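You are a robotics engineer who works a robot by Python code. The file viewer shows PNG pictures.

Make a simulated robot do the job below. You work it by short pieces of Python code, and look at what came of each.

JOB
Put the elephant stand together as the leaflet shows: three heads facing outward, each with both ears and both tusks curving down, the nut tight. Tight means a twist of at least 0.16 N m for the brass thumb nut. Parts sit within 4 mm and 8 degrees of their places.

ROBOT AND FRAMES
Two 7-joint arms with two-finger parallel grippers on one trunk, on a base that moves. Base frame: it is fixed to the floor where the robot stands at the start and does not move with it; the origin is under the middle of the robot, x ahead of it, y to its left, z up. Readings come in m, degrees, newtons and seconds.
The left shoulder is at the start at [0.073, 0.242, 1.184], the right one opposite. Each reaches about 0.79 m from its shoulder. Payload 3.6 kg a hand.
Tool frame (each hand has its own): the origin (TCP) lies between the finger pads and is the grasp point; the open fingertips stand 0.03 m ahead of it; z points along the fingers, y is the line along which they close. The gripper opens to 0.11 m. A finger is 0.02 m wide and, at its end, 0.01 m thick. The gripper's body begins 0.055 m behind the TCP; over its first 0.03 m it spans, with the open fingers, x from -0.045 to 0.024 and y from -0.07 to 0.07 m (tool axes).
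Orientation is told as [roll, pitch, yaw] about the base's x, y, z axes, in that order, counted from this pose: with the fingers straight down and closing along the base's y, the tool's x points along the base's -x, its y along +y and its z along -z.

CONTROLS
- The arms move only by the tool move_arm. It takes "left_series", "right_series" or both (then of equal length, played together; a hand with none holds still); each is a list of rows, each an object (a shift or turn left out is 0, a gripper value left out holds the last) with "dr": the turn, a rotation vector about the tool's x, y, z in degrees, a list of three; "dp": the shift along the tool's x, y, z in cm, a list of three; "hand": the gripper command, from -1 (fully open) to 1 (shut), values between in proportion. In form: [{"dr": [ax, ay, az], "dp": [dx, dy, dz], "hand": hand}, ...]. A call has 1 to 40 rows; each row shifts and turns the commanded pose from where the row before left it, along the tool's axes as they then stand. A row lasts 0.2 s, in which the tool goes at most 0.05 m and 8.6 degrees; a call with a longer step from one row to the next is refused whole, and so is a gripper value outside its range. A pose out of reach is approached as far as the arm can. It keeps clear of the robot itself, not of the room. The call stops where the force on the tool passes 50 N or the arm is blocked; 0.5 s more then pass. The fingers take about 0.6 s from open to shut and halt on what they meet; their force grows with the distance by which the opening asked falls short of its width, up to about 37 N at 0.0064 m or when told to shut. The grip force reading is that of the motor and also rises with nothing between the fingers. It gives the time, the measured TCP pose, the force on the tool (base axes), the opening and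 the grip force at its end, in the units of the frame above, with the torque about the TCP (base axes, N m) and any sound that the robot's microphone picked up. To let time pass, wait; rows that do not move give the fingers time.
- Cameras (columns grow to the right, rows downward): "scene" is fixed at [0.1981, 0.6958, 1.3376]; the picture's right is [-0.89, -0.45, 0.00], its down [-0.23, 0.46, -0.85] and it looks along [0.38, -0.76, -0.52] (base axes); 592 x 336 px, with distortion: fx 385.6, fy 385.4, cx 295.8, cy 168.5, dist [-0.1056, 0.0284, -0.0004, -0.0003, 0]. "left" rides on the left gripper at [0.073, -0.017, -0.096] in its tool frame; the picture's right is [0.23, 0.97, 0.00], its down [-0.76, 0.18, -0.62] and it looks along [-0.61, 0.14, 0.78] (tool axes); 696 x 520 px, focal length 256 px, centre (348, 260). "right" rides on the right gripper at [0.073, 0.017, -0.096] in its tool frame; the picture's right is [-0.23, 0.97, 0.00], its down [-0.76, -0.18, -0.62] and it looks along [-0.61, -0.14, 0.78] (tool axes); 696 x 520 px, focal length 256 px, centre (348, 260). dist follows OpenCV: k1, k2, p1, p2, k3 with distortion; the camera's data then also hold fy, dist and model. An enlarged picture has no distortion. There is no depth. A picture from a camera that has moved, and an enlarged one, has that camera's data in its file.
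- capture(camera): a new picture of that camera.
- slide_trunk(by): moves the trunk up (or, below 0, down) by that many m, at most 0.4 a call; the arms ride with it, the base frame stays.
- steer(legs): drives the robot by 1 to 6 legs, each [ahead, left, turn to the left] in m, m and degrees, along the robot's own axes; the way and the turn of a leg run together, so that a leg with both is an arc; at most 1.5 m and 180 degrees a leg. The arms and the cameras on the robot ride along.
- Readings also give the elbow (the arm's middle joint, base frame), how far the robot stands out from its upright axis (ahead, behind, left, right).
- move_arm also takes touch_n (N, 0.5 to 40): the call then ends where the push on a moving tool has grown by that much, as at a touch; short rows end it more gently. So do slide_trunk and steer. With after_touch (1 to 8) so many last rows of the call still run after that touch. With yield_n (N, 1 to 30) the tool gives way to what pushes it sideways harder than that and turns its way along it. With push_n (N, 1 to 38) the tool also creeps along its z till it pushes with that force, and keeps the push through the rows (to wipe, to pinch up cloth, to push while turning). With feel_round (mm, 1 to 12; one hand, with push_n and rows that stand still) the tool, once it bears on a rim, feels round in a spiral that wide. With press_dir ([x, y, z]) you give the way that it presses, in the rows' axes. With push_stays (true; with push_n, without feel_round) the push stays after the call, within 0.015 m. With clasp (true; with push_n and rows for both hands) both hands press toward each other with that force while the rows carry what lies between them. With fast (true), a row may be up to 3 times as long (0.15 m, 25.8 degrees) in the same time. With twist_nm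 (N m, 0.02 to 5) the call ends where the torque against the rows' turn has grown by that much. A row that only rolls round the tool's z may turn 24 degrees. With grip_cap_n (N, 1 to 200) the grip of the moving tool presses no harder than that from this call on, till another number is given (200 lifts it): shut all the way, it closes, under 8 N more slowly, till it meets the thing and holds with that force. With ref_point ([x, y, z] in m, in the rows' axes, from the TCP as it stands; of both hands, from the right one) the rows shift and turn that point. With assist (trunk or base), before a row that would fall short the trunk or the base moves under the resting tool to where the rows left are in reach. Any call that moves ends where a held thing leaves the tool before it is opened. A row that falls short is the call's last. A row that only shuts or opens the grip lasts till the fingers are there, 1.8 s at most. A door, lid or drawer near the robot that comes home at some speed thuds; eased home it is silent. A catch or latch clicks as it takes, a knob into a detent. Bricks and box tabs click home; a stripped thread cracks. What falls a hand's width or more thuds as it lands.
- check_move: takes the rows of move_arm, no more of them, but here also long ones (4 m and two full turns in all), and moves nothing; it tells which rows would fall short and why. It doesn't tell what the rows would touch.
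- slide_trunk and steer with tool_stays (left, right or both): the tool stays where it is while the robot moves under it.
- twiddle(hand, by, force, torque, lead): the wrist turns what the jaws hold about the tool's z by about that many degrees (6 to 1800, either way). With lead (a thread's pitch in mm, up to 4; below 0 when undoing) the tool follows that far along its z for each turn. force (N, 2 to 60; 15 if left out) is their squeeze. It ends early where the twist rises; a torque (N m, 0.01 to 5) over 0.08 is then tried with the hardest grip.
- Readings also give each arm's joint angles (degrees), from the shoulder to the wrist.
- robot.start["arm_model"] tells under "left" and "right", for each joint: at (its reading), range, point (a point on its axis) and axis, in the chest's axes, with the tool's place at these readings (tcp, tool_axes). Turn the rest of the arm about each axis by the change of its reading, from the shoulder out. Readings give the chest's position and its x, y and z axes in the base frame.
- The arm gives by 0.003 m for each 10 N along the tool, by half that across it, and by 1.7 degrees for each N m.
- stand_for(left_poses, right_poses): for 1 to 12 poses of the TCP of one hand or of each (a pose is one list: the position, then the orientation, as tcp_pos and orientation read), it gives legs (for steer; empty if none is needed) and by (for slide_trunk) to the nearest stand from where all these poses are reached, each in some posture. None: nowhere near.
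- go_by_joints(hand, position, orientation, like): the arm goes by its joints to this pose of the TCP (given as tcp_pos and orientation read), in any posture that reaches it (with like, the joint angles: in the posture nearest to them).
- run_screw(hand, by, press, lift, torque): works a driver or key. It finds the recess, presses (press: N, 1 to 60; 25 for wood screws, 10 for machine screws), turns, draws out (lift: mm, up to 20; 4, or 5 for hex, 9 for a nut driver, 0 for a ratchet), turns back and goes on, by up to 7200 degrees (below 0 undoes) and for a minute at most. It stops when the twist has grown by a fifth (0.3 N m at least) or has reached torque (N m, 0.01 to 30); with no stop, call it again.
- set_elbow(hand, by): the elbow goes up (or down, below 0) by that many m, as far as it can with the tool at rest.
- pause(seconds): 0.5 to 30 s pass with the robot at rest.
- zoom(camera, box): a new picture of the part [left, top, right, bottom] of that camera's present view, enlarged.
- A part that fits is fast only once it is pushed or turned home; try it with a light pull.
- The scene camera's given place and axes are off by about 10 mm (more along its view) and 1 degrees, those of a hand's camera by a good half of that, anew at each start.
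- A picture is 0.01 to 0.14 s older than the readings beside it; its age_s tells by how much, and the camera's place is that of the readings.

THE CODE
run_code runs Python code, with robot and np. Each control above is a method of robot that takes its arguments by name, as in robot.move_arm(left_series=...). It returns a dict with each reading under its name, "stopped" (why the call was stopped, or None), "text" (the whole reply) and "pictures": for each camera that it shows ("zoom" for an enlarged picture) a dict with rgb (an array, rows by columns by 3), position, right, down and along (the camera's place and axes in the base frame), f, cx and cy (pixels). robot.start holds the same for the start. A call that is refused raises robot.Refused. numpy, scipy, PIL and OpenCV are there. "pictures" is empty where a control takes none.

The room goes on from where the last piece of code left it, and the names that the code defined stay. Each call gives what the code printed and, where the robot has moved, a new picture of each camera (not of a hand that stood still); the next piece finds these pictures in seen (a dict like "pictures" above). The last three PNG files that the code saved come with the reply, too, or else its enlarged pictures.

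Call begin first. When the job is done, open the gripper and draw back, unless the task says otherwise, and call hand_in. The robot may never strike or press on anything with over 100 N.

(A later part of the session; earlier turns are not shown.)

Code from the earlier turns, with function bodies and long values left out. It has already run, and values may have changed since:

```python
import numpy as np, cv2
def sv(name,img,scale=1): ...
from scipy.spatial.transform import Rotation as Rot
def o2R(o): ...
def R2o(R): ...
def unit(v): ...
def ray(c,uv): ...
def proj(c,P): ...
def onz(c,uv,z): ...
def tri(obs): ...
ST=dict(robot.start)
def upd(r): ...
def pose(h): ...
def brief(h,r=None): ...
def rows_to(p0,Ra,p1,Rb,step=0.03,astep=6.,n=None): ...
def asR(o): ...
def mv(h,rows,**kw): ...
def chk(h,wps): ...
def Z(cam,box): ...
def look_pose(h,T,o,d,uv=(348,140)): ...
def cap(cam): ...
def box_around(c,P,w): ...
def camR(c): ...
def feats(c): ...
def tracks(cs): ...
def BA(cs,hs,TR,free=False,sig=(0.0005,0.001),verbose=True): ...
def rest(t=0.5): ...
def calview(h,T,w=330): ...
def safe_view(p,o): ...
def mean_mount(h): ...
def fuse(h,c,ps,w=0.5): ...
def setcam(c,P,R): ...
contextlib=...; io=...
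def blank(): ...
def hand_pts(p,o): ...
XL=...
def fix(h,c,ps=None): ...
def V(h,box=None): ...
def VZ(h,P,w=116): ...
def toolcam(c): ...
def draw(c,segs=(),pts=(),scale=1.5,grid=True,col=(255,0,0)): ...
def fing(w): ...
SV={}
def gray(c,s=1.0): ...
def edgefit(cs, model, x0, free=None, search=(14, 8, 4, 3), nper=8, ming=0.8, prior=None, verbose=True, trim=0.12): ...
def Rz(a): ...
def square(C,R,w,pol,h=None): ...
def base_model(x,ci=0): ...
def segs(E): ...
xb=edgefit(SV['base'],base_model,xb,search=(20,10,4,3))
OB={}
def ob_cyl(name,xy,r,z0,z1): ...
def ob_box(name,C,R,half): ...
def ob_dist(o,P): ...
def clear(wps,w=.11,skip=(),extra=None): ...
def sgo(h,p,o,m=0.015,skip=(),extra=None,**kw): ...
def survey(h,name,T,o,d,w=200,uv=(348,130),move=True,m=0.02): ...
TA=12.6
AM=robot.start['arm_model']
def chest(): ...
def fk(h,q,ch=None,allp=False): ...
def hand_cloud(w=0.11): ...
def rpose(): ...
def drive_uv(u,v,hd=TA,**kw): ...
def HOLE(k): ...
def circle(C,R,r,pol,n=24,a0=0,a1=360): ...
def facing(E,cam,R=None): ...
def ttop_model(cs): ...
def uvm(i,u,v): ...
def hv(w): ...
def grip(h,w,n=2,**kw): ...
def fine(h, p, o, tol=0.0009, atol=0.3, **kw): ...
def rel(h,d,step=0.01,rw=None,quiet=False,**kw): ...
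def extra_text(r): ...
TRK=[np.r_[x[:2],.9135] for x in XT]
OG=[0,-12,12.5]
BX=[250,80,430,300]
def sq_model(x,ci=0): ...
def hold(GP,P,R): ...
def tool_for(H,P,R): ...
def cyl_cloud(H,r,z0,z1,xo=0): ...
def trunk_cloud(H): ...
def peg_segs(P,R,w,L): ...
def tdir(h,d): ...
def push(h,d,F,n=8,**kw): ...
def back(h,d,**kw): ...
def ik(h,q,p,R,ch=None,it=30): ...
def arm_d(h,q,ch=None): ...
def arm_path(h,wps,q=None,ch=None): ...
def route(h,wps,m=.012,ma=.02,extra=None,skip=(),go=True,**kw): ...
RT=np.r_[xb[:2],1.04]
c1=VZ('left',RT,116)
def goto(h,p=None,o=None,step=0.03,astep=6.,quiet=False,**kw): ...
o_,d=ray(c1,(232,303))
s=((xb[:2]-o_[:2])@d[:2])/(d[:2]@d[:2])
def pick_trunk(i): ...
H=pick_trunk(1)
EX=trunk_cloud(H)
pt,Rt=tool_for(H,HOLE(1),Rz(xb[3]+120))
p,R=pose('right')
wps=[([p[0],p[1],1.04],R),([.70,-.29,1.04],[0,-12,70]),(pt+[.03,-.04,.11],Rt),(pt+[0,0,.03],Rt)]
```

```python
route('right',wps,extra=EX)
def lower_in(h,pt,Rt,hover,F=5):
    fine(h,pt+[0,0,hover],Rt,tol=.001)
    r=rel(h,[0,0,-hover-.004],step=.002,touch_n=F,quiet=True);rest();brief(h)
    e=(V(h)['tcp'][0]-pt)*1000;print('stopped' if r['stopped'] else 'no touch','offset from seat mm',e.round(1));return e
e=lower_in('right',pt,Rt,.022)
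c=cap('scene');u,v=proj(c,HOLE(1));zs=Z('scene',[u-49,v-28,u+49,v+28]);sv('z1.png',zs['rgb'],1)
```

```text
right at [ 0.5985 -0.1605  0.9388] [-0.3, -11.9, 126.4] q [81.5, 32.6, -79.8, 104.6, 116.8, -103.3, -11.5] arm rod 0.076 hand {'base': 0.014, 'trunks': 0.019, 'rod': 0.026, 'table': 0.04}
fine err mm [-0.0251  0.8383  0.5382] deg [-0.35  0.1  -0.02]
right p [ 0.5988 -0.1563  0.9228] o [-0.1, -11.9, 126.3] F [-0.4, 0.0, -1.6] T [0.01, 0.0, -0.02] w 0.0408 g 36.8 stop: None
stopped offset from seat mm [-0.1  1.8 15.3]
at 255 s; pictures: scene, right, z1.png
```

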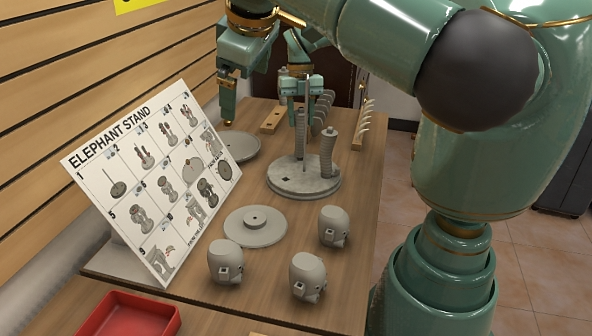

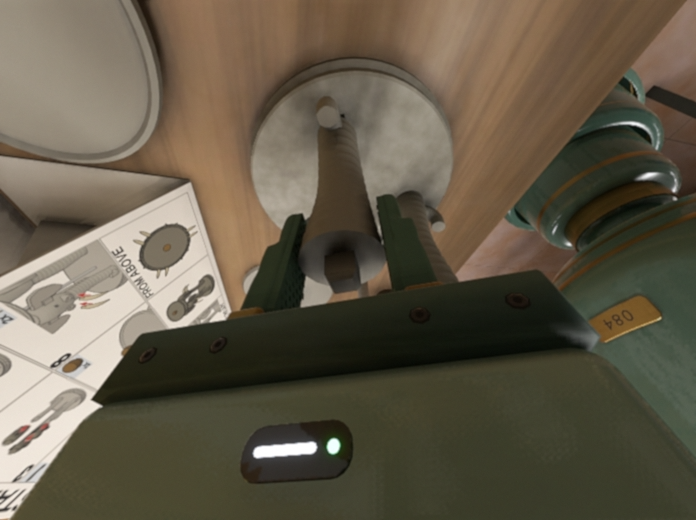

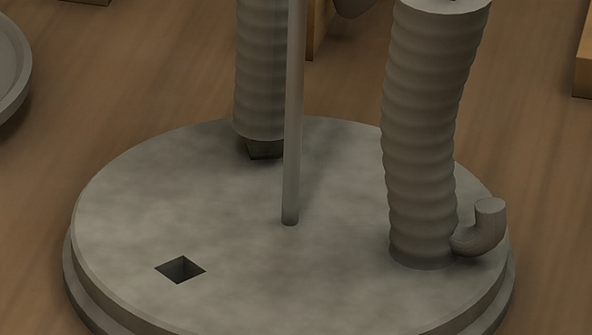

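```python
rel('right',[0,-.0015,.001],step=.003,quiet=True);rest()
print((V('right')['tcp'][0]-pt)*1000)
r=rel('right',[0,0,-.02],step=.002,touch_n=6,quiet=True);rest();brief('right');print(r['stopped'],(V('right')['tcp'][0]-pt)*1000)
zs=Z('scene',[u-49,v-28,u+49,v+28]);sv('z1.png',zs['rgb'],1)
```

```text
[ 0.102  -0.5406 17.0596]
right p [ 0.5979 -0.158   0.9069] o [-0.2, -11.9, 126.3] F [0.0, 0.2, -1.1] T [0.03, -0.07, 0.02] w 0.0408 g 37.7 stop: None
stopped in row 10 (right hand): the force on the tool changed by as much as was asked; the commanded pose now lies on the row's line, as far along as the tool got [-1.1798 -0.2161 -0.6739]
at 259 s; pictures: scene, right, z1.png
```

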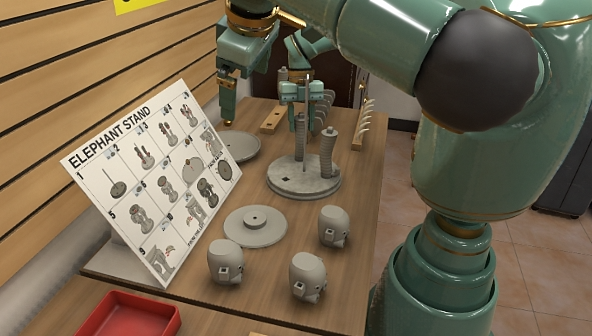

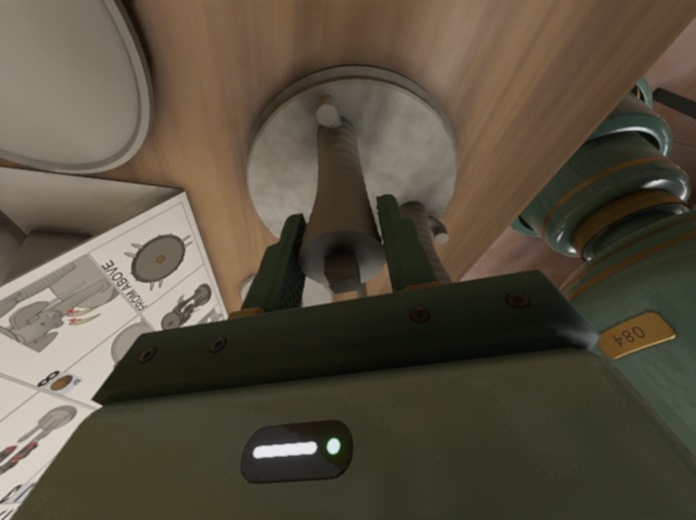

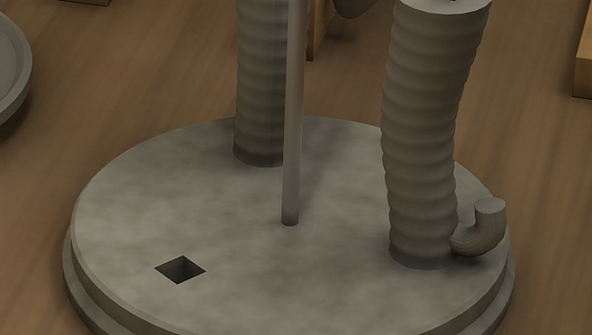

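```python
def seat(h,F=12,d=(0,0,-1)):
    push(h,d,F,8);rel(h,-unit(d)*(F-1)*.00029,step=.005,quiet=True);rest();brief(h)
seat('right')
grip('right',.062);back('right',.06,quiet=True)
ob_cyl('T1',HOLE(1),.024,.78,.931)
route('right',[([.66,-.25,1.04],[0,-12,110]),([.74,-.38,1.04],[0,-12,50]),(TRK[2]+[0,0,.1],OG)],m=.008)
H=pick_trunk(2);print(H[0]);EX=trunk_cloud(H)
OB['trunks']=('b',np.array([.81,-.403,.77]),Rz(TA),np.array([.02,.12,.014]))
ob_box('leaflet',[.755,.19,.87],Rz(TA)@Rot.from_euler('y',-50,degrees=True).as_matrix(),[.145,.205,.006])
print('leaflet pts',XL.min(0),XL.max(0),ob_dist(OB['leaflet'],XL).round(3)[::20])
pt,Rt=tool_for(H,HOLE(2),Rz(xb[3]+240));print(pt,R2o(Rt))
p,R=pose('right')
wps=[([p[0],p[1],1.04],R),([.72,-.29,1.04],[0,-12,90]),([.70,-.15,1.04],[0,-12,170]),([.65,-.03,1.04],[0,-12,225]),(pt+[.01,.02,.1],Rt),(pt+[0,0,.03],Rt)]
route('right',wps,extra=EX,go=False)
```

```text
push moved [ 0.2 -0.4 -0.1] []
right p [ 0.5981 -0.1584  0.9068] o [-0.2, -12.1, 126.4] F [1.4, -0.2, 10.6] T [-0.02, 0.01, 0.02] w 0.0408 g 36.9 stop: None
right p [ 0.5983 -0.1571  0.907 ] o [-0.2, -12.1, 126.3] F [0.6, -1.1, 4.0] T [0.0, 0.07, 0.01] w 0.0408 g 37.0 stop: None
right p [ 0.5982 -0.1572  0.9067] o [-0.1, -12.0, 126.3] F [0.0, -0.7, -0.4] T [0.02, -0.02, -0.04] w 0.0617 g 0.1 stop: None
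{'T1': 0.006, 'rod': 0.037, 'trunks': 0.052, 'T0': 0.069} ({'rod': 0.122, 'cab': 0.16, 'T1': 0.193}, array([ 97.,  54., -84.,  64., 115., -98.,  39.]), np.float64(0.0)) every row is in reach
Traceback (most recent call last):
  File "code45", line 7, in <module>
    route('right',[([.66,-.25,1.04],[0,-12,110]),([.74,-.38,1.04],[0,-12,50]),(TRK[2]+[0,0,.1],OG)],m=.008)
    ~~~~~^^^^^^^^^^^^^^^^^^^^^^^^^^^^^^^^^^^^^^^^^^^^^^^^^^^^^^^^^^^^^^^^^^^^^^^^^^^^^^^^^^^^^^^^^^^^^^^^^^
  File "code40", line 31, in route
    if go: raise Exception('route refused')
           ^^^^^^^^^^^^^^^^^^^^^^^^^^^^^^^^
Exception: route refused
at 265 s; pictures: scene, right
```

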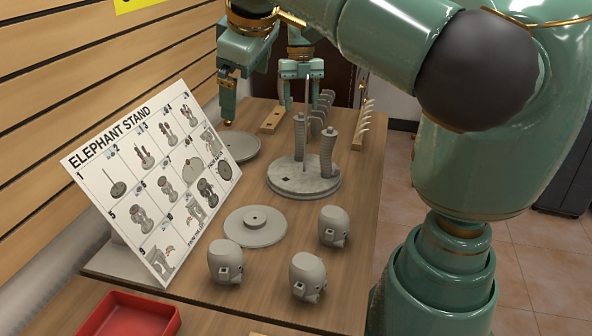

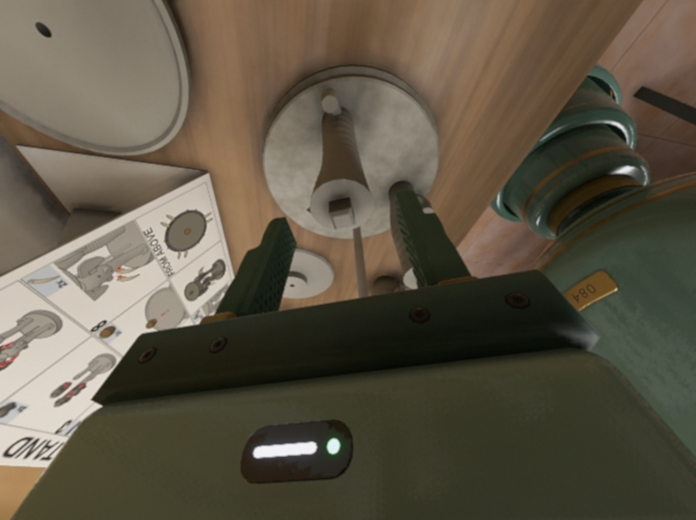

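```python
back('right',.025,quiet=True)
route('right',[([.66,-.25,1.04],[0,-12,110]),([.74,-.38,1.04],[0,-12,50]),(TRK[2]+[0,0,.1],OG)],m=.008)
H=pick_trunk(2);print(H[0]);EX=trunk_cloud(H)
OB['trunks']=('b',np.array([.81,-.403,.77]),Rz(TA),np.array([.02,.12,.014]))
C=np.median(XL,0);U,s_,Vt=np.linalg.svd(XL-C);n=Vt[2]*np.sign(Vt[2][2]);ey=unit(np.cross(n,[0,0,1]));ey*=np.sign(ey[1]);ex=np.cross(ey,n)
A=np.array([.7188,-.0306,.7702]);RL=np.stack([ex,ey,n],1);print('leaflet',n,ey,RL.T@(A-C))
ob_box('leaflet',A+ex*.145+ey*.205,RL,[.15,.21,.004]);print('top corner',A+ex*.29)
pt,Rt=tool_for(H,HOLE(2),Rz(xb[3]+240));print(pt,R2o(Rt))
p,R=pose('right')
wps=[([p[0],p[1],1.04],R),([.72,-.29,1.04],[0,-12,90]),([.68,-.15,1.04],[0,-12,170]),([.64,-.04,1.04],[0,-12,225]),(pt+[.01,.02,.1],Rt),(pt+[0,0,.03],Rt)]
route('right',wps,extra=EX,go=False)
```

```text
right at [ 0.8312 -0.4906  1.0156] [0.3, -12.2, 12.7] q [96.2, 54.4, -83.1, 63.9, 115.1, -98.5, 39.0] arm cab 0.161 hand {'T1': 0.028, 'rod': 0.043, 'trunks': 0.052, 'T0': 0.08}
right at [ 0.8297 -0.4922  0.9741] [0.0, -12.1, 12.3] q [91.5, 54.6, -83.1, 64.5, 111.4, -92.7, 37.5] arm cab 0.148 hand {'trunks': 0.014, 'cab': 0.112, 'ears': 0.122, 'table': 0.184}
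fine err mm [ 0.3071 -0.3986 -0.7119] deg [-0.05 -0.   -0.21]
right p [ 0.8298 -0.4902  0.9046] o [0.0, -12.0, 12.3] F [-0.6, 0.9, -0.1] T [0.03, 0.02, 0.0] w 0.0617 g 0.1 stop: None
right p [ 0.8301 -0.4897  0.9048] o [0.0, -11.9, 12.3] F [0.0, 0.9, -0.4] T [0.03, 0.01, -0.01] w 0.0409 g 37.3 stop: None
right p [ 0.832  -0.4899  0.9459] o [0.0, -11.9, 12.3] F [0.2, 0.0, -1.7] T [0.01, 0.02, -0.03] w 0.0409 g 36.5 stop: None
[ 0.0254 -0.0005  0.1189]
leaflet [-0.8487 -0.1916  0.493 ] [-0.2202  0.9755  0.    ] [-0.0849 -0.1646  0.0045]
top corner [0.8583 0.0009 1.0225]
[ 0.5877 -0.0481  0.9075] [  -0.0521  -11.9101 -113.9738]
{'base': 0.014, 'trunks': 0.024, 'rod': 0.025, 'T1': 0.031} ({'rod': -0.01, 'T1': 0.098, 'T0': 0.113}, array([  73.,   -3.,  -66.,   74.,  129., -158.,  -96.]), np.float64(0.0)) every row is in reach
at 282 s; pictures: scene, right, z0.png
```

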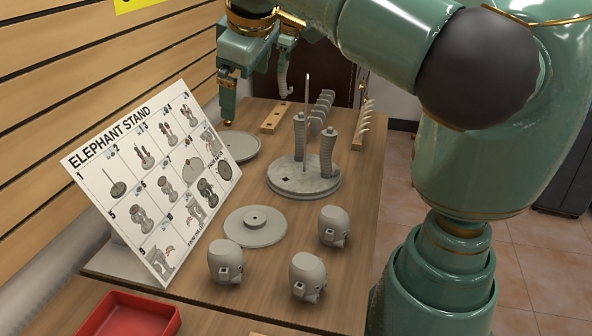

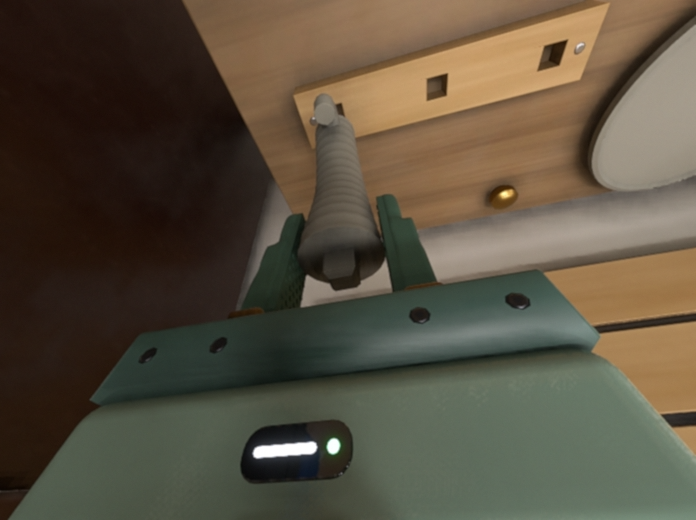

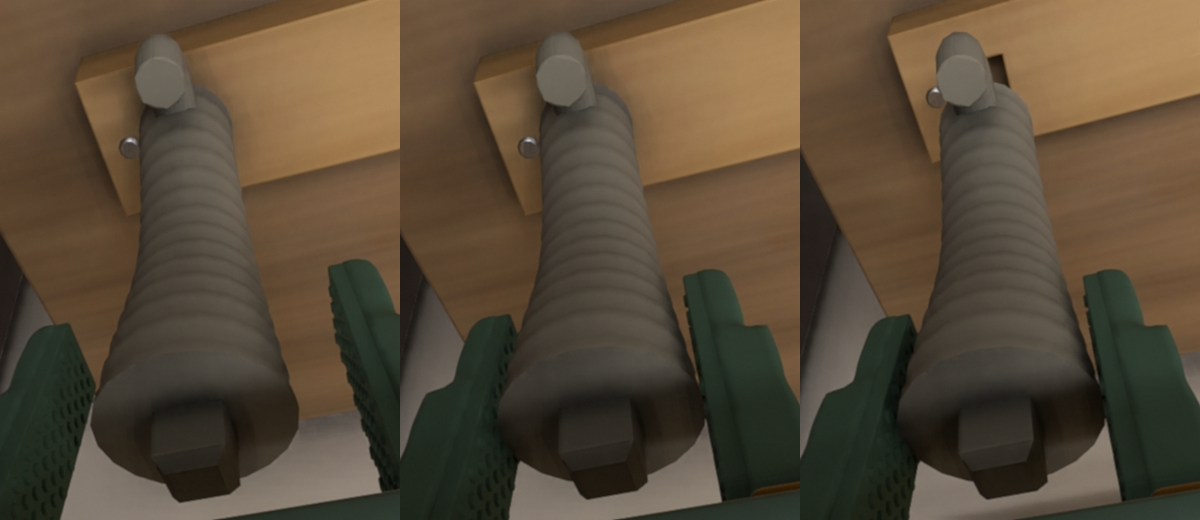

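```python
route('right',[([p[0],p[1],1.04],R),([.72,-.33,1.04],[0,-12,60])],extra=EX)
print(ST['chest position'],ST['chest axes'])
r=upd(robot.slide_trunk(by=0.12));print(r['text'])
wps=[([.72,-.29,1.06],[0,-12,90]),([.68,-.15,1.06],[0,-12,170]),([.64,-.04,1.06],[0,-12,225]),(pt+[.01,.02,.1],Rt),(pt+[0,0,.03],Rt)]
route('right',wps+[(pt,Rt)],extra=EX,go=False)
```

```text
right at [ 0.7184 -0.3326  1.0372] [-0.2, -11.8, 60.1] q [95.3, 55.1, -80.0, 98.1, 122.8, -103.8, 27.6] arm cab 0.163 hand {'trunks': 0.024, 'ears': 0.043, 'table': 0.048, 'cab': 0.112}
[0.193, -0.1585, 1.1917] [[0.9672, 0.2098, -0.1431], [-0.212, 0.9773, 0.0003], [0.14, 0.03, 0.9897]]
clock: 286.8
left_tcp_pos: [0.5173, 0.2177, 1.271]
left_orientation: [-19.7, -15.6, 10.6]
left_wrist_force: [0.6, 0.5, -0.1]
left_wrist_torque: [0.0, 0.01, -0.03]
left_gripper_width: 0.1102
left_grasp_force: 0.1
left_joint angles: [138.1, 66.2, -119.1, 107.1, -88.3, 86.9, -172.7]
left_elbow: [0.1858, 0.3709, 1.3994]
right_tcp_pos: [0.7224, -0.3305, 1.1594]
right_orientation: [-0.2, -11.9, 60.0]
right_wrist_force: [0.1, 0.0, -1.5]
right_wrist_torque: [-0.04, 0.01, -0.01]
right_gripper_width: 0.0409
right_grasp_force: 36.8
right_joint angles: [89.5, 49.9, -76.7, 89.0, 123.0, -107.2, 25.0]
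right_elbow: [0.4972, -0.5644, 1.2974]
trunk travel left (down, up): [-0.422, 0.341]
robot x, y, heading: [0.1434, -0.1694, 12.4]
stands out: [0.583, 0.321, 0.59, 0.533]
chest position: [0.1657, -0.1652, 1.3053]
chest axes: [[0.9753, 0.2116, -0.0633], [-0.212, 0.9773, 0.0], [0.0619, 0.0134, 0.998]]
{'base': -0.016, 'table': 0.01, 'rod': 0.025, 'T1': 0.032} ({'rod': 0.0, 'T0': 0.133, 'T1': 0.135}, array([  61.,  -10.,  -74.,   48.,   91., -116., -140.]), np.float64(0.0)) every row is in reach
at 287 s; pictures: scene, right, left
```

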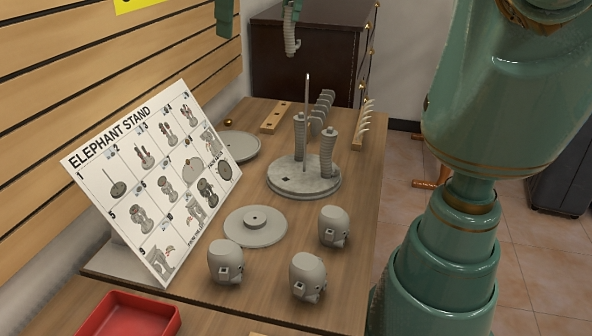

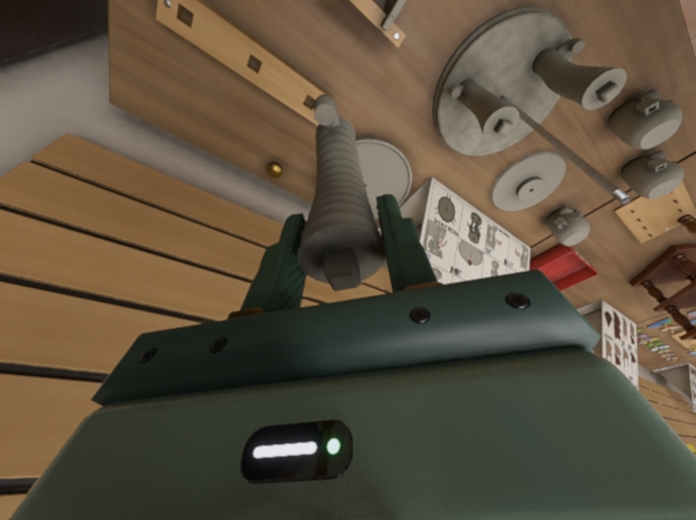

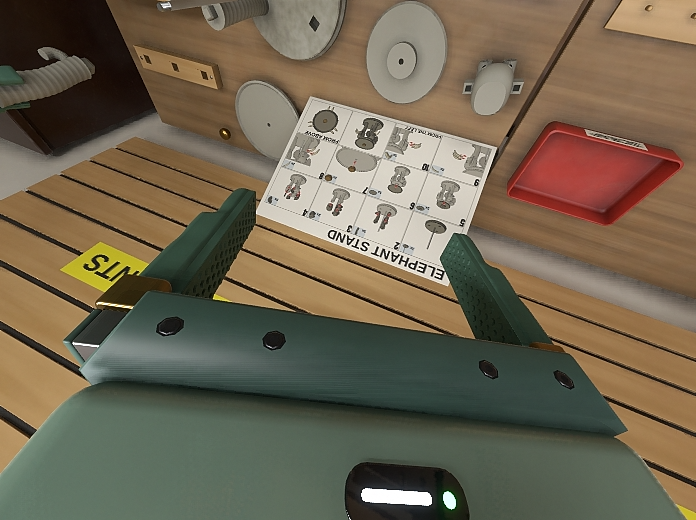

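```python
def ch_shift(du=0,dv=0,dz=0,dyaw=0):
    cp,cR=chest();x,y,h=rpose();c=np.array([x,y,0])
    return c+Rz(dyaw)@(cp-c)+Rz(TA)@[du,dv,dz],Rz(dyaw)@cR
def postures(h,p,R,ch=None,n=30,seed=0):
    g=np.random.default_rng(seed);lo,hi=np.array(AM[h]['range']).T;out=[]
    for _ in range(n):
        q,e=ik(h,g.uniform(lo*.8+hi*.2,hi*.8+lo*.2),np.array(p,float),asR(R),ch,it=50)
        if e<1e-3:
            d=arm_d(h,q,ch);k=min(d,key=d.get);out.append((d[k],k,q,min((q-lo).min(),(hi-q).min()),fk(h,q,ch,True)[2][3]))
    return sorted(out,key=lambda a:-a[0])
def showp(L,n=4):
    for d,k,q,mg,el in L[:n]: print('   ',round(d,3),k,q.round(0),'margin',round(mg),'elbow',el.round(2))
for dv in(0,.1,.2,.3):
    ch=ch_shift(dv=dv);print('dv',dv,arm_path('right',wps+[(pt,Rt)],q=ik('right',ST['right_joint angles'],*pose('right'),ch)[0],ch=ch));showp(postures('right',pt,Rt,ch),3)
```

```text
dv 0 ({'rod': 0.0, 'T0': 0.133, 'T1': 0.135}, array([  61.,  -10.,  -74.,   48.,   91., -116., -140.]), np.float64(0.0))
    0.028 rod [  84.  -14. -128.   48.  -94.   83.  -19.] margin 9 elbow [ 0.5  -0.24  1.24]
    0.024 rod [  81.  -12. -120.   48. -105.   88.  -20.] margin 11 elbow [ 0.5  -0.25  1.22]
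    0.01 rod [  69.   -9.  -92.   48. -142.  106.  -28.] margin 14 elbow [ 0.49 -0.27  1.18]
dv 0.1 ({'rod': -0.011, 'T0': 0.119, 'T1': 0.123}, array([  54.,    8.,  -65.,   69.,   92., -127., -136.]), np.float64(0.0))
    0.036 rod [  89.    4. -128.   69.  -99.   77.  -13.] margin 19 elbow [ 0.52 -0.23  1.26]
    0.024 rod [  80.    9. -111.   69. -119.   90.  -17.] margin 32 elbow [ 0.51 -0.26  1.22]
    0.008 rod [  69.   11.  -91.   69. -144.  107.  -27.] margin 20 elbow [ 0.5  -0.27  1.17]
dv 0.2 ({'rod': -0.011, 'T0': 0.109, 'T1': 0.122}, array([  47.,   20.,  -55.,   79.,   92., -132., -142.]), np.float64(0.0002))
    0.037 rod [  30.  -23.   12.   79.   15. -138.  170.] margin 0 elbow [ 0.32 -0.06  1.06]
    0.037 rod [  30.  -23.   11.   79.   16. -138.  170.] margin 0 elbow [ 0.32 -0.06  1.06]
    0.037 rod [  30.  -23.   11.   79.   16. -138.  170.] margin 0 elbow [ 0.32 -0.06  1.06]
dv 0.3 ({'rod': 0.002, 'T0': 0.101, 'T1': 0.13}, array([  39.,   28.,  -40.,   82.,   88., -136., -154.]), np.float64(0.0))
    0.053 rod [  36.  -23.   32.   82.   -1. -127.  143.] margin 0 elbow [0.32 0.04 1.07]
    0.053 rod [  36.  -23.   32.   82.   -1. -127.  143.] margin 0 elbow [0.32 0.04 1.07]
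    0.053 rod [  35.  -22.   31.   82.   -0. -128.  144.] margin 1 elbow [0.32 0.04 1.07]
at 287 s; pictures: none, as the robot has not moved
```

```python
def swivel(h,q,p,R,ch=None,sgn=1,n=25,st=4):
    out=[];q=np.array(q,float)
    for i in range(n):
        P,RR,pts,ax=fk(h,q,ch,True);J=np.vstack([np.cross(ax,P-pts).T,ax.T*.2]);N=np.linalg.svd(J)[2][-1]
        if i==0: N*=np.sign(N[2])*sgn
        else: N*=np.sign(N@Np)
        Np=N;q,e=ik(h,q+st*N/abs(N).max(),p,R,ch)
        if e>1e-3: break
        d=arm_d(h,q,ch);k=min(d,key=d.get);out.append((round(d[k],3),k,q.round(0),fk(h,q,ch,True)[2][3].round(2)))
    return out
for dv in(0.05,.2,.32):
    ch=ch_shift(dv=dv);q=arm_path('right',wps+[(pt,Rt)],q=ik('right',ST['right_joint angles'],*pose('right'),ch)[0],ch=ch)[1];print(dv,q)
    for s in(1,-1):
        for a in swivel('right',q,pt,Rt,ch,s,n=16,st=5)[3::4]: print('  ',s,a)
```

```text
0.05 [  57.   -0.  -69.   60.   92. -123. -137.]
   1 (-0.014, 'rod', array([  47.,   -6.,  -49.,   60.,   78., -135., -138.]), array([ 0.44, -0.25,  1.1 ]))
   1 (-0.008, 'rod', array([  40.,  -14.,  -30.,   60.,   58., -141., -146.]), array([ 0.4 , -0.22,  1.08]))
   1 (0.002, 'rod', array([  37.,  -22.,  -16.,   60.,   38., -139., -157.]), array([ 0.37, -0.19,  1.08]))
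   1 (0.003, 'rod', array([  36.,  -23.,  -14.,   60.,   36., -139., -159.]), array([ 0.37, -0.19,  1.08]))
   -1 (0.007, 'rod', array([  68.,    2.,  -89.,   60.,  103., -108., -139.]), array([ 0.5 , -0.27,  1.17]))
   -1 (0.021, 'rod', array([  78.,    0., -109.,   60.,  115.,  -93., -143.]), array([ 0.51, -0.26,  1.21]))
   -1 (0.034, 'rod', array([  88.,   -5., -129.,   60.,  130.,  -78., -151.]), array([ 0.51, -0.23,  1.26]))
   -1 (0.042, 'rod', array([  95.,  -13., -147.,   60.,  148.,  -66., -161.]), array([ 0.5 , -0.2 ,  1.29]))
0.2 [  47.   20.  -55.   79.   92. -132. -142.]
   1 (-0.008, 'rod', array([  37.,   11.,  -35.,   79.,   83., -148., -143.]), array([ 0.39, -0.2 ,  1.06]))
   1 (0.009, 'rod', array([  31.,   -1.,  -17.,   79.,   66., -155., -153.]), array([ 0.35, -0.15,  1.04]))
   1 (0.022, 'rod', array([  30.,  -11.,   -5.,   79.,   46., -151., -167.]), array([ 0.34, -0.11,  1.04]))
   1 (0.025, 'rod', array([  29.,  -13.,   -2.,   79.,   40., -149., -172.]), array([ 0.33, -0.1 ,  1.04]))
   -1 (-0.0, 'rod', array([  59.,   25.,  -75.,   79.,   98., -116., -143.]), array([ 0.46, -0.26,  1.14]))
   -1 (0.015, 'rod', array([  71.,   26.,  -95.,   79.,  104., -101., -146.]), array([ 0.48, -0.25,  1.19]))
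   -1 (0.029, 'rod', array([  84.,   23., -115.,   79.,  111.,  -85., -151.]), array([ 0.5 , -0.24,  1.24]))
   -1 (0.042, 'rod', array([  94.,   16., -135.,   79.,  121.,  -69., -158.]), array([ 0.51, -0.2 ,  1.29]))
0.32 [  71.   -0.  -55.    2.   96. -122. -172.]
at 287 s; pictures: none, as the robot has not moved
```

```python
route('left',[([0.50,0.32,1.25],[-10,-15,35])])
route('right',wps[:3],extra=EX)
def elbow(h,by):
    r=upd(robot.set_elbow(hand=h,by=by));d=arm_d(h,ST[h+'_joint angles']);k=min(d,key=d.get);print('elbow',r[h+'_elbow'],r[h+'_joint angles'],k,round(d[k],3),r['stopped'])
elbow('right',.1)
route('right',[wps[3],wps[4],(pt,Rt)],extra=EX,go=False)
route('right',[wps[3]],extra=EX)
route('right',[wps[4],(pt,Rt)],extra=EX,go=False)
```

```text
left at [0.4981 0.3182 1.2509] [-10.4, -15.2, 35.3] q [142.9, 72.1, -126.1, 105.4, -108.4, 96.0, -157.4] arm wall 0.407 hand {'leaflet': 0.315, 'rod': 0.322, 'wall': 0.352, 'head2': 0.359}
right at [ 0.6382 -0.0416  1.0592] [0.1, -12.0, -134.7] q [78.1, -10.5, -68.8, 42.6, 115.0, -133.8, -113.8] arm rod 0.129 hand {'T1': 0.032, 'ears': 0.064, 'rod': 0.069, 'T0': 0.11}
elbow [0.5057, -0.2401, 1.3265] [100.6, -13.7, -127.3, 42.2, 158.4, -98.9, -135.9] rod 0.166 None
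{'base': -0.016, 'table': 0.01, 'rod': 0.025, 'T1': 0.055} ({'rod': 0.03, 'T1': 0.156, 'T0': 0.156}, array([  85.,  -16., -132.,   47.,  138.,  -80., -154.]), np.float64(0.0)) every row is in reach
right at [ 0.5951 -0.028   1.0087] [-0.1, -12.1, -113.9] q [93.2, -12.7, -118.8, 51.6, 139.0, -95.4, -144.9] arm rod 0.117 hand {'rod': 0.048, 'T1': 0.075, 'T0': 0.083, 'base': 0.084}
{'base': -0.016, 'table': 0.01, 'rod': 0.025, 'T1': 0.055} ({'rod': 0.026, 'T0': 0.155, 'T1': 0.155}, array([  81.,  -13., -123.,   46.,  129.,  -86., -151.]), np.float64(0.0)) every row is in reach
at 296 s; pictures: scene, right, left
```

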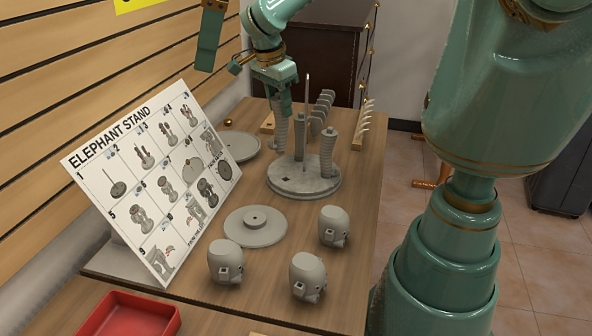

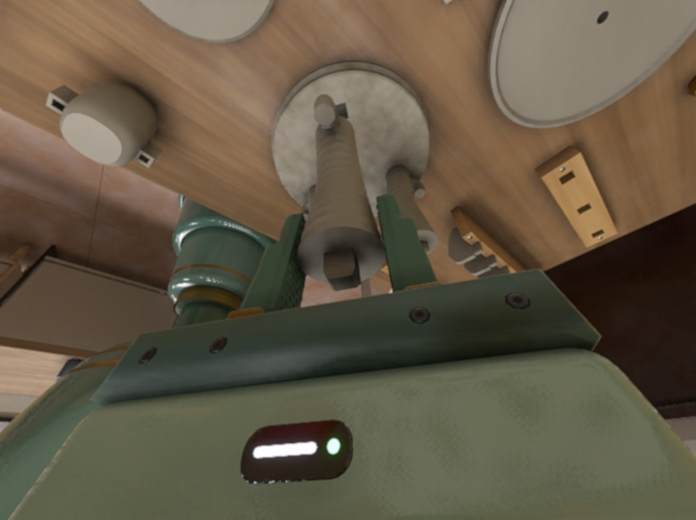

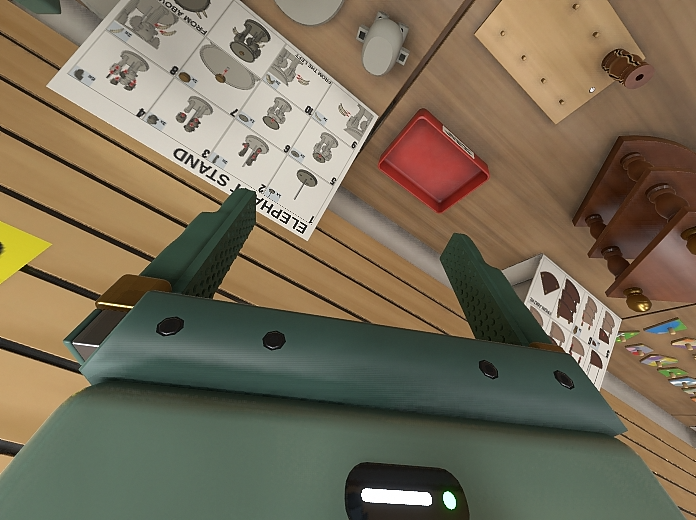

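```python
route('right',[wps[4]],extra=EX)
elbow('right',.06)
fine('right',pt+[0,0,.022],Rt,tol=.001)
print(arm_d('right',ST['right_joint angles'])['rod'],arm_path('right',[(pt,Rt)]))
c=cap('scene');u,v=proj(c,HOLE(2));zs=Z('scene',[u-49,v-34,u+49,v+22]);sv('z1.png',zs['rgb'],1.5)
```

```text
right at [ 0.588  -0.049   0.9378] [-0.1, -11.5, -113.9] q [84.2, -9.3, -116.9, 53.1, 126.8, -90.2, -145.1] arm rod 0.048 hand {'base': 0.014, 'rod': 0.025, 'table': 0.04, 'T1': 0.059}
elbow [0.4955, -0.2221, 1.2904] [94.2, -18.8, -144.5, 51.7, 152.7, -73.4, -159.0] rod 0.06 None
fine err mm [-0.8329 -0.116   0.3168] deg [ 0.16  0.13 -0.07]
0.053966636421388214 ({'rod': 0.035, 'T0': 0.157, 'T1': 0.157}, array([  87.,  -19., -143.,   45.,  148.,  -75., -159.]), np.float64(0.0))
at 301 s; pictures: scene, right, z1.png
```

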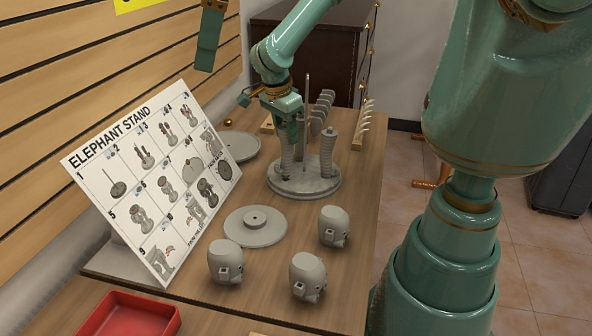

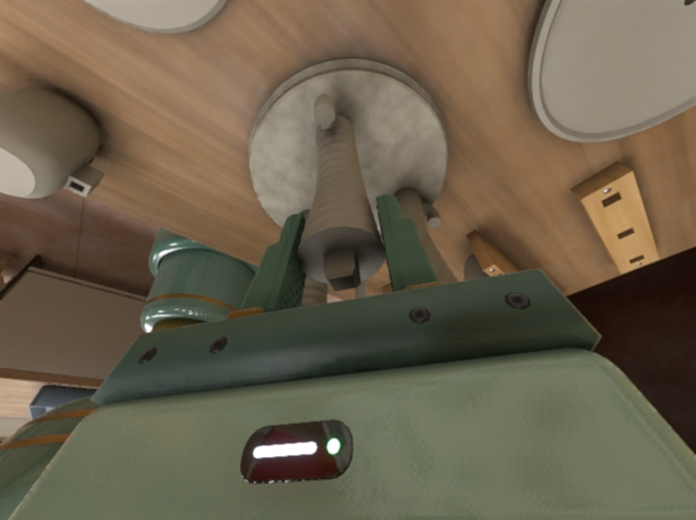

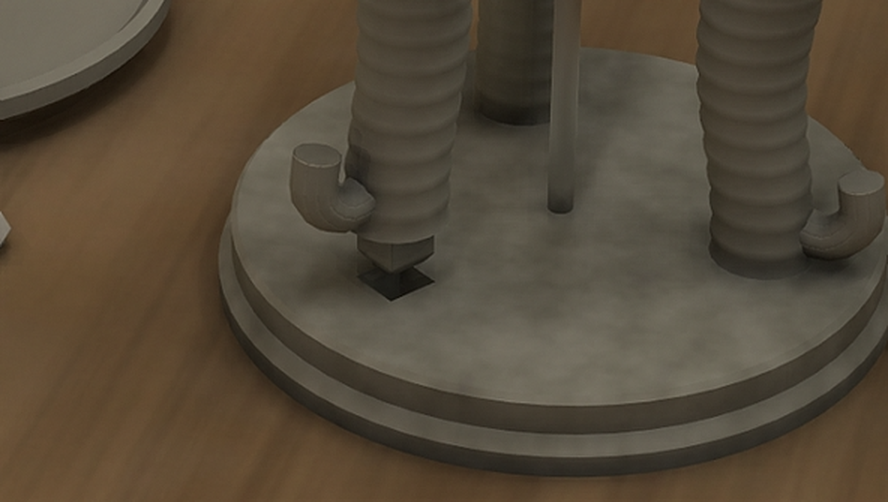

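```python
r=rel('right',[0,0,-.026],step=.002,touch_n=5,quiet=True);rest();brief('right');e=(V('right')['tcp'][0]-pt)*1000;print(r['stopped'],e,arm_d('right',ST['right_joint angles'])['rod'])
zs=Z('scene',[u-49,v-34,u+49,v+22]);sv('z1.png',zs['rgb'],1)
```

```text
right p [ 0.5879 -0.0463  0.9072] o [0.0, -11.9, -114.1] F [0.3, -0.1, -2.0] T [-0.02, 0.02, 0.03] w 0.0409 g 36.0 stop: None
stopped in row 13 (right hand): the force on the tool changed by as much as was asked; the commanded pose now lies on the row's line, as far along as the tool got [-0.028   1.6681 -0.3904] 0.02607419308358707
at 305 s; pictures: scene, right, z1.png
```

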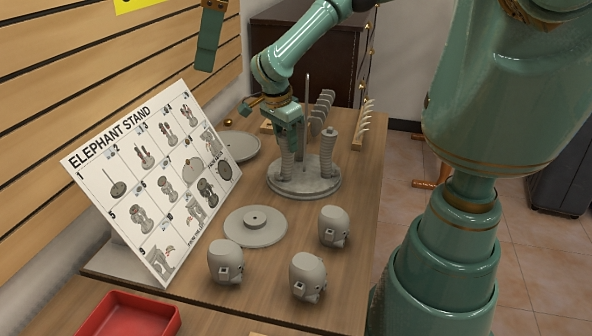

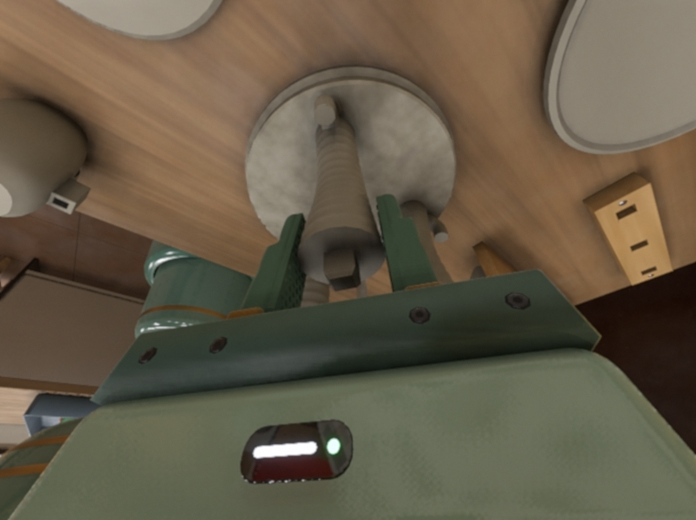

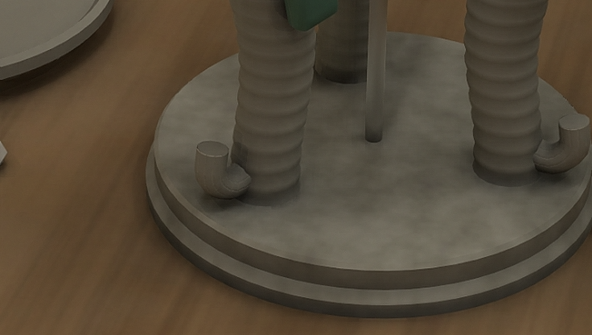

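```python
grip('right',.062);back('right',.09,quiet=True)
ob_cyl('T2',HOLE(2),.024,.78,.931)
route('right',[([.63,-.03,1.08],[0,-12,230]),([.68,-.15,1.1],[0,-12,170]),([.70,-.29,1.1],[0,-12,90]),([.66,-.40,1.12],[0,-10,20])],m=.01)
HD=[np.array(p) for p in([.403,.098,.84],[.392,.248,.84],[.55,.28,.84])]
SV['head']=[]
print(ST['left_joint angles'])
route('left',[([0.50,0.25,1.12],[0,-5,25])])
rest();c=V('left');sv('z0.png',draw(c,pts=HD))
```

```text
right p [ 0.5882 -0.046   0.9067] o [0.0, -12.0, -114.1] F [0.3, -0.1, 0.0] T [-0.02, 0.03, 0.02] w 0.0615 g 0.2 stop: None
right at [ 0.6595 -0.4001  1.1209] [0.3, -10.2, 19.6] q [121.8, 63.0, -124.2, 110.1, 116.3, -81.9, 60.1] arm cab 0.308 hand {'T2': 0.036, 'rod': 0.045, 'T1': 0.085, 'T0': 0.085}
[141.0, 72.6, -122.6, 105.2, -109.8, 98.4, -158.4]
left at [0.5005 0.2501 1.1204] [0.0, -5.0, 25.0] q [121.5, 61.1, -125.1, 110.0, -110.8, 87.5, -148.0] arm leaflet 0.372 hand {'head2': 0.236, 'head1': 0.238, 'head0': 0.253, 'leaflet': 0.263}
at 318 s; pictures: scene, right, left, z0.png
```

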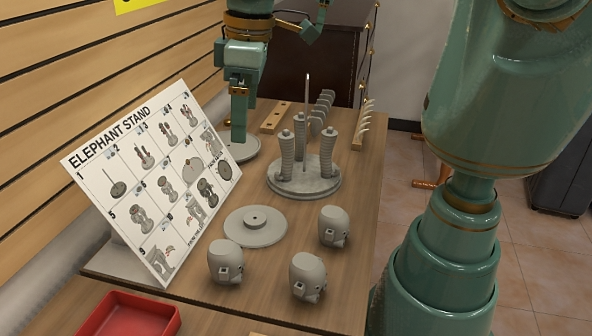

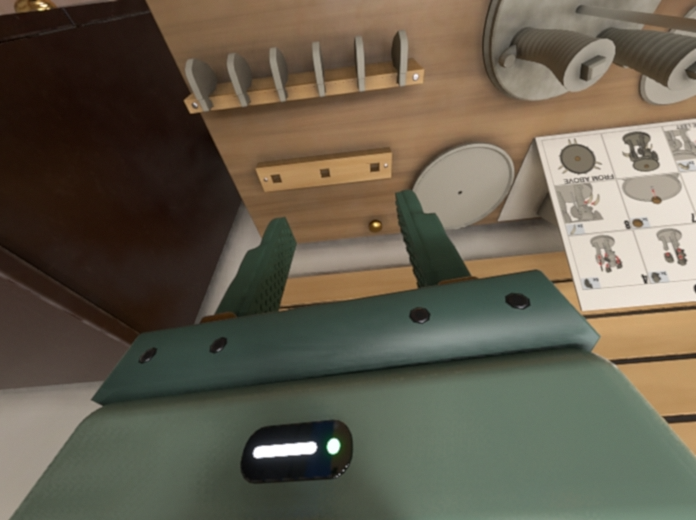

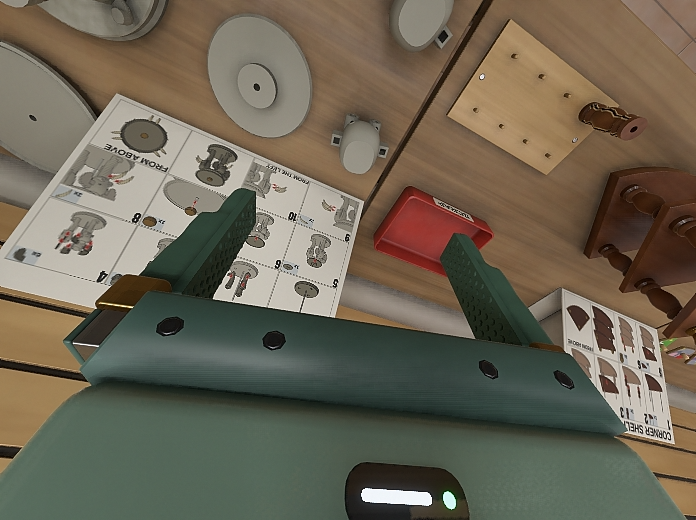

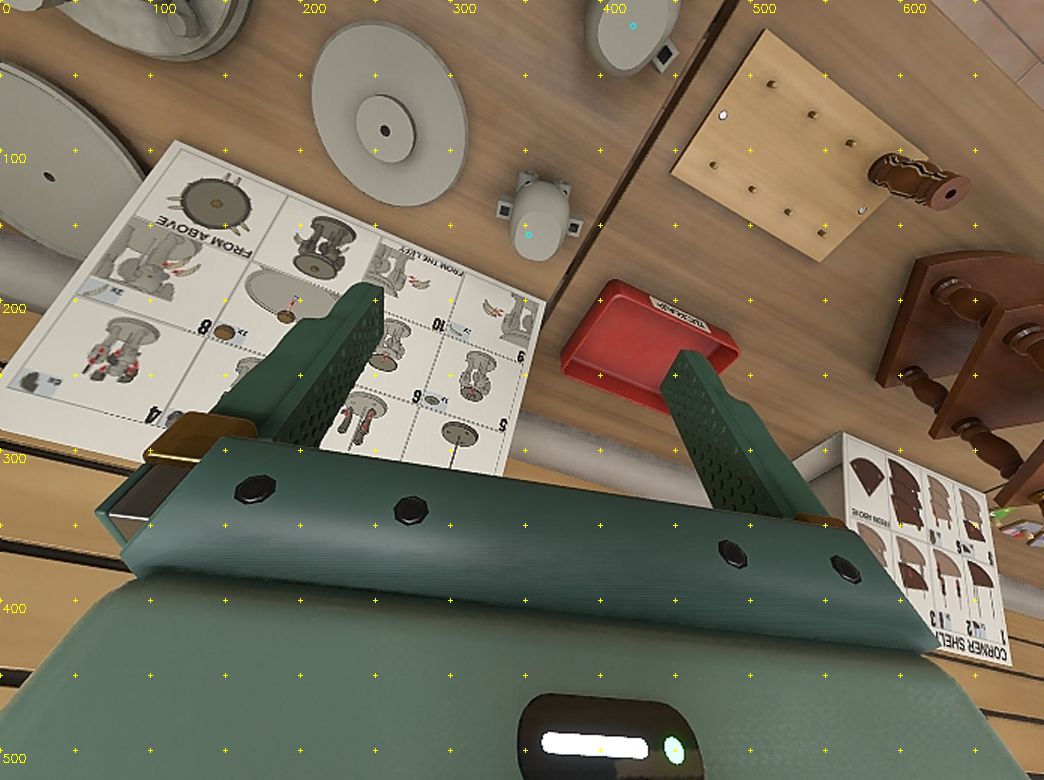

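```python
ob_cyl('spindle',onz(c,(625,128),.85),.03,.76,.87)
ob_cyl('shelf',onz(c,(680,230),.85),.16,.76,1.1);print(OB['spindle'],OB['shelf'])
HD[2]=onz(c,(359,157),.84);print(HD[2],onz(c,(420,28),.84))
for i in range(3):
    ob_cyl(f'head{i}',HD[i],.045,.76,.85)
def survey(h,name,T,o,d,w=200,uv=(348,130),move=True,m=0.02,extra=None):
    if move:
        try:
            with contextlib.redirect_stdout(io.StringIO()) as f: route(h,[(look_pose(h,T,o,d,uv),o)],m=m,extra=extra)
        except Exception as e: print('skip view',o,str(e)[:160],f.getvalue()[:330]); return None
    rest(); c=V(h); z=V(h,box_around(c,T,w)); z['fullview']=c; SV.setdefault(name,[]).append(z); return z
for i in(2,1,0):
    T=HD[i]-[0,0,.03]
    for o in([0,-5,20],[0,-30,15],[0,-25,70],[15,10,20]):
        survey('left',f'head{i}',T,o,.25,w=150)
    L=SV[f'head{i}'];sv(f'z{i}.png',np.hstack([z['rgb'][:,130:570] for z in L]),.8)
```

```text
('c', array([0.3054, 0.5281]), 0.03, 0.76, 0.87) ('c', array([0.3051, 0.7826]), 0.16, 0.76, 1.1)
[0.5449 0.2888 0.84  ] [0.3988 0.2533 0.84  ]
skip view [0, -30, 15] route refused {'head1': 0.073, 'head0': 0.083, 'head2': 0.125, 'table': 0.159} ({'head1': 0.242, 'shelf': 0.26, 'head0': 0.264}, array([ -66.,   64.,   16.,  138., -164.,   61., -152.]), np.float64(0.0694)) left hand would fall short: row 2 (row 2: joint 5 at its end (1 is at the shoulder); short by 0.023 m and 9.0 degrees; another posture of
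skip view [0, -30, 15] route refused {'head0': 0.073, 'head1': 0.085, 'T0': 0.144, 'T2': 0.146} ({'head0': 0.246, 'rod': 0.247, 'T0': 0.254}, array([ 104.,   22., -147.,  142., -164.,   83.,  -65.]), np.float64(0.0551)) left hand would fall short: row 1, 2 (row 1: joint 5 at its end (1 is at the shoulder); short by 0.005 m and 2.0 degrees; the last pose is in reach
at 342 s; pictures: scene, left, z2.png, z1.png, z0.png
```

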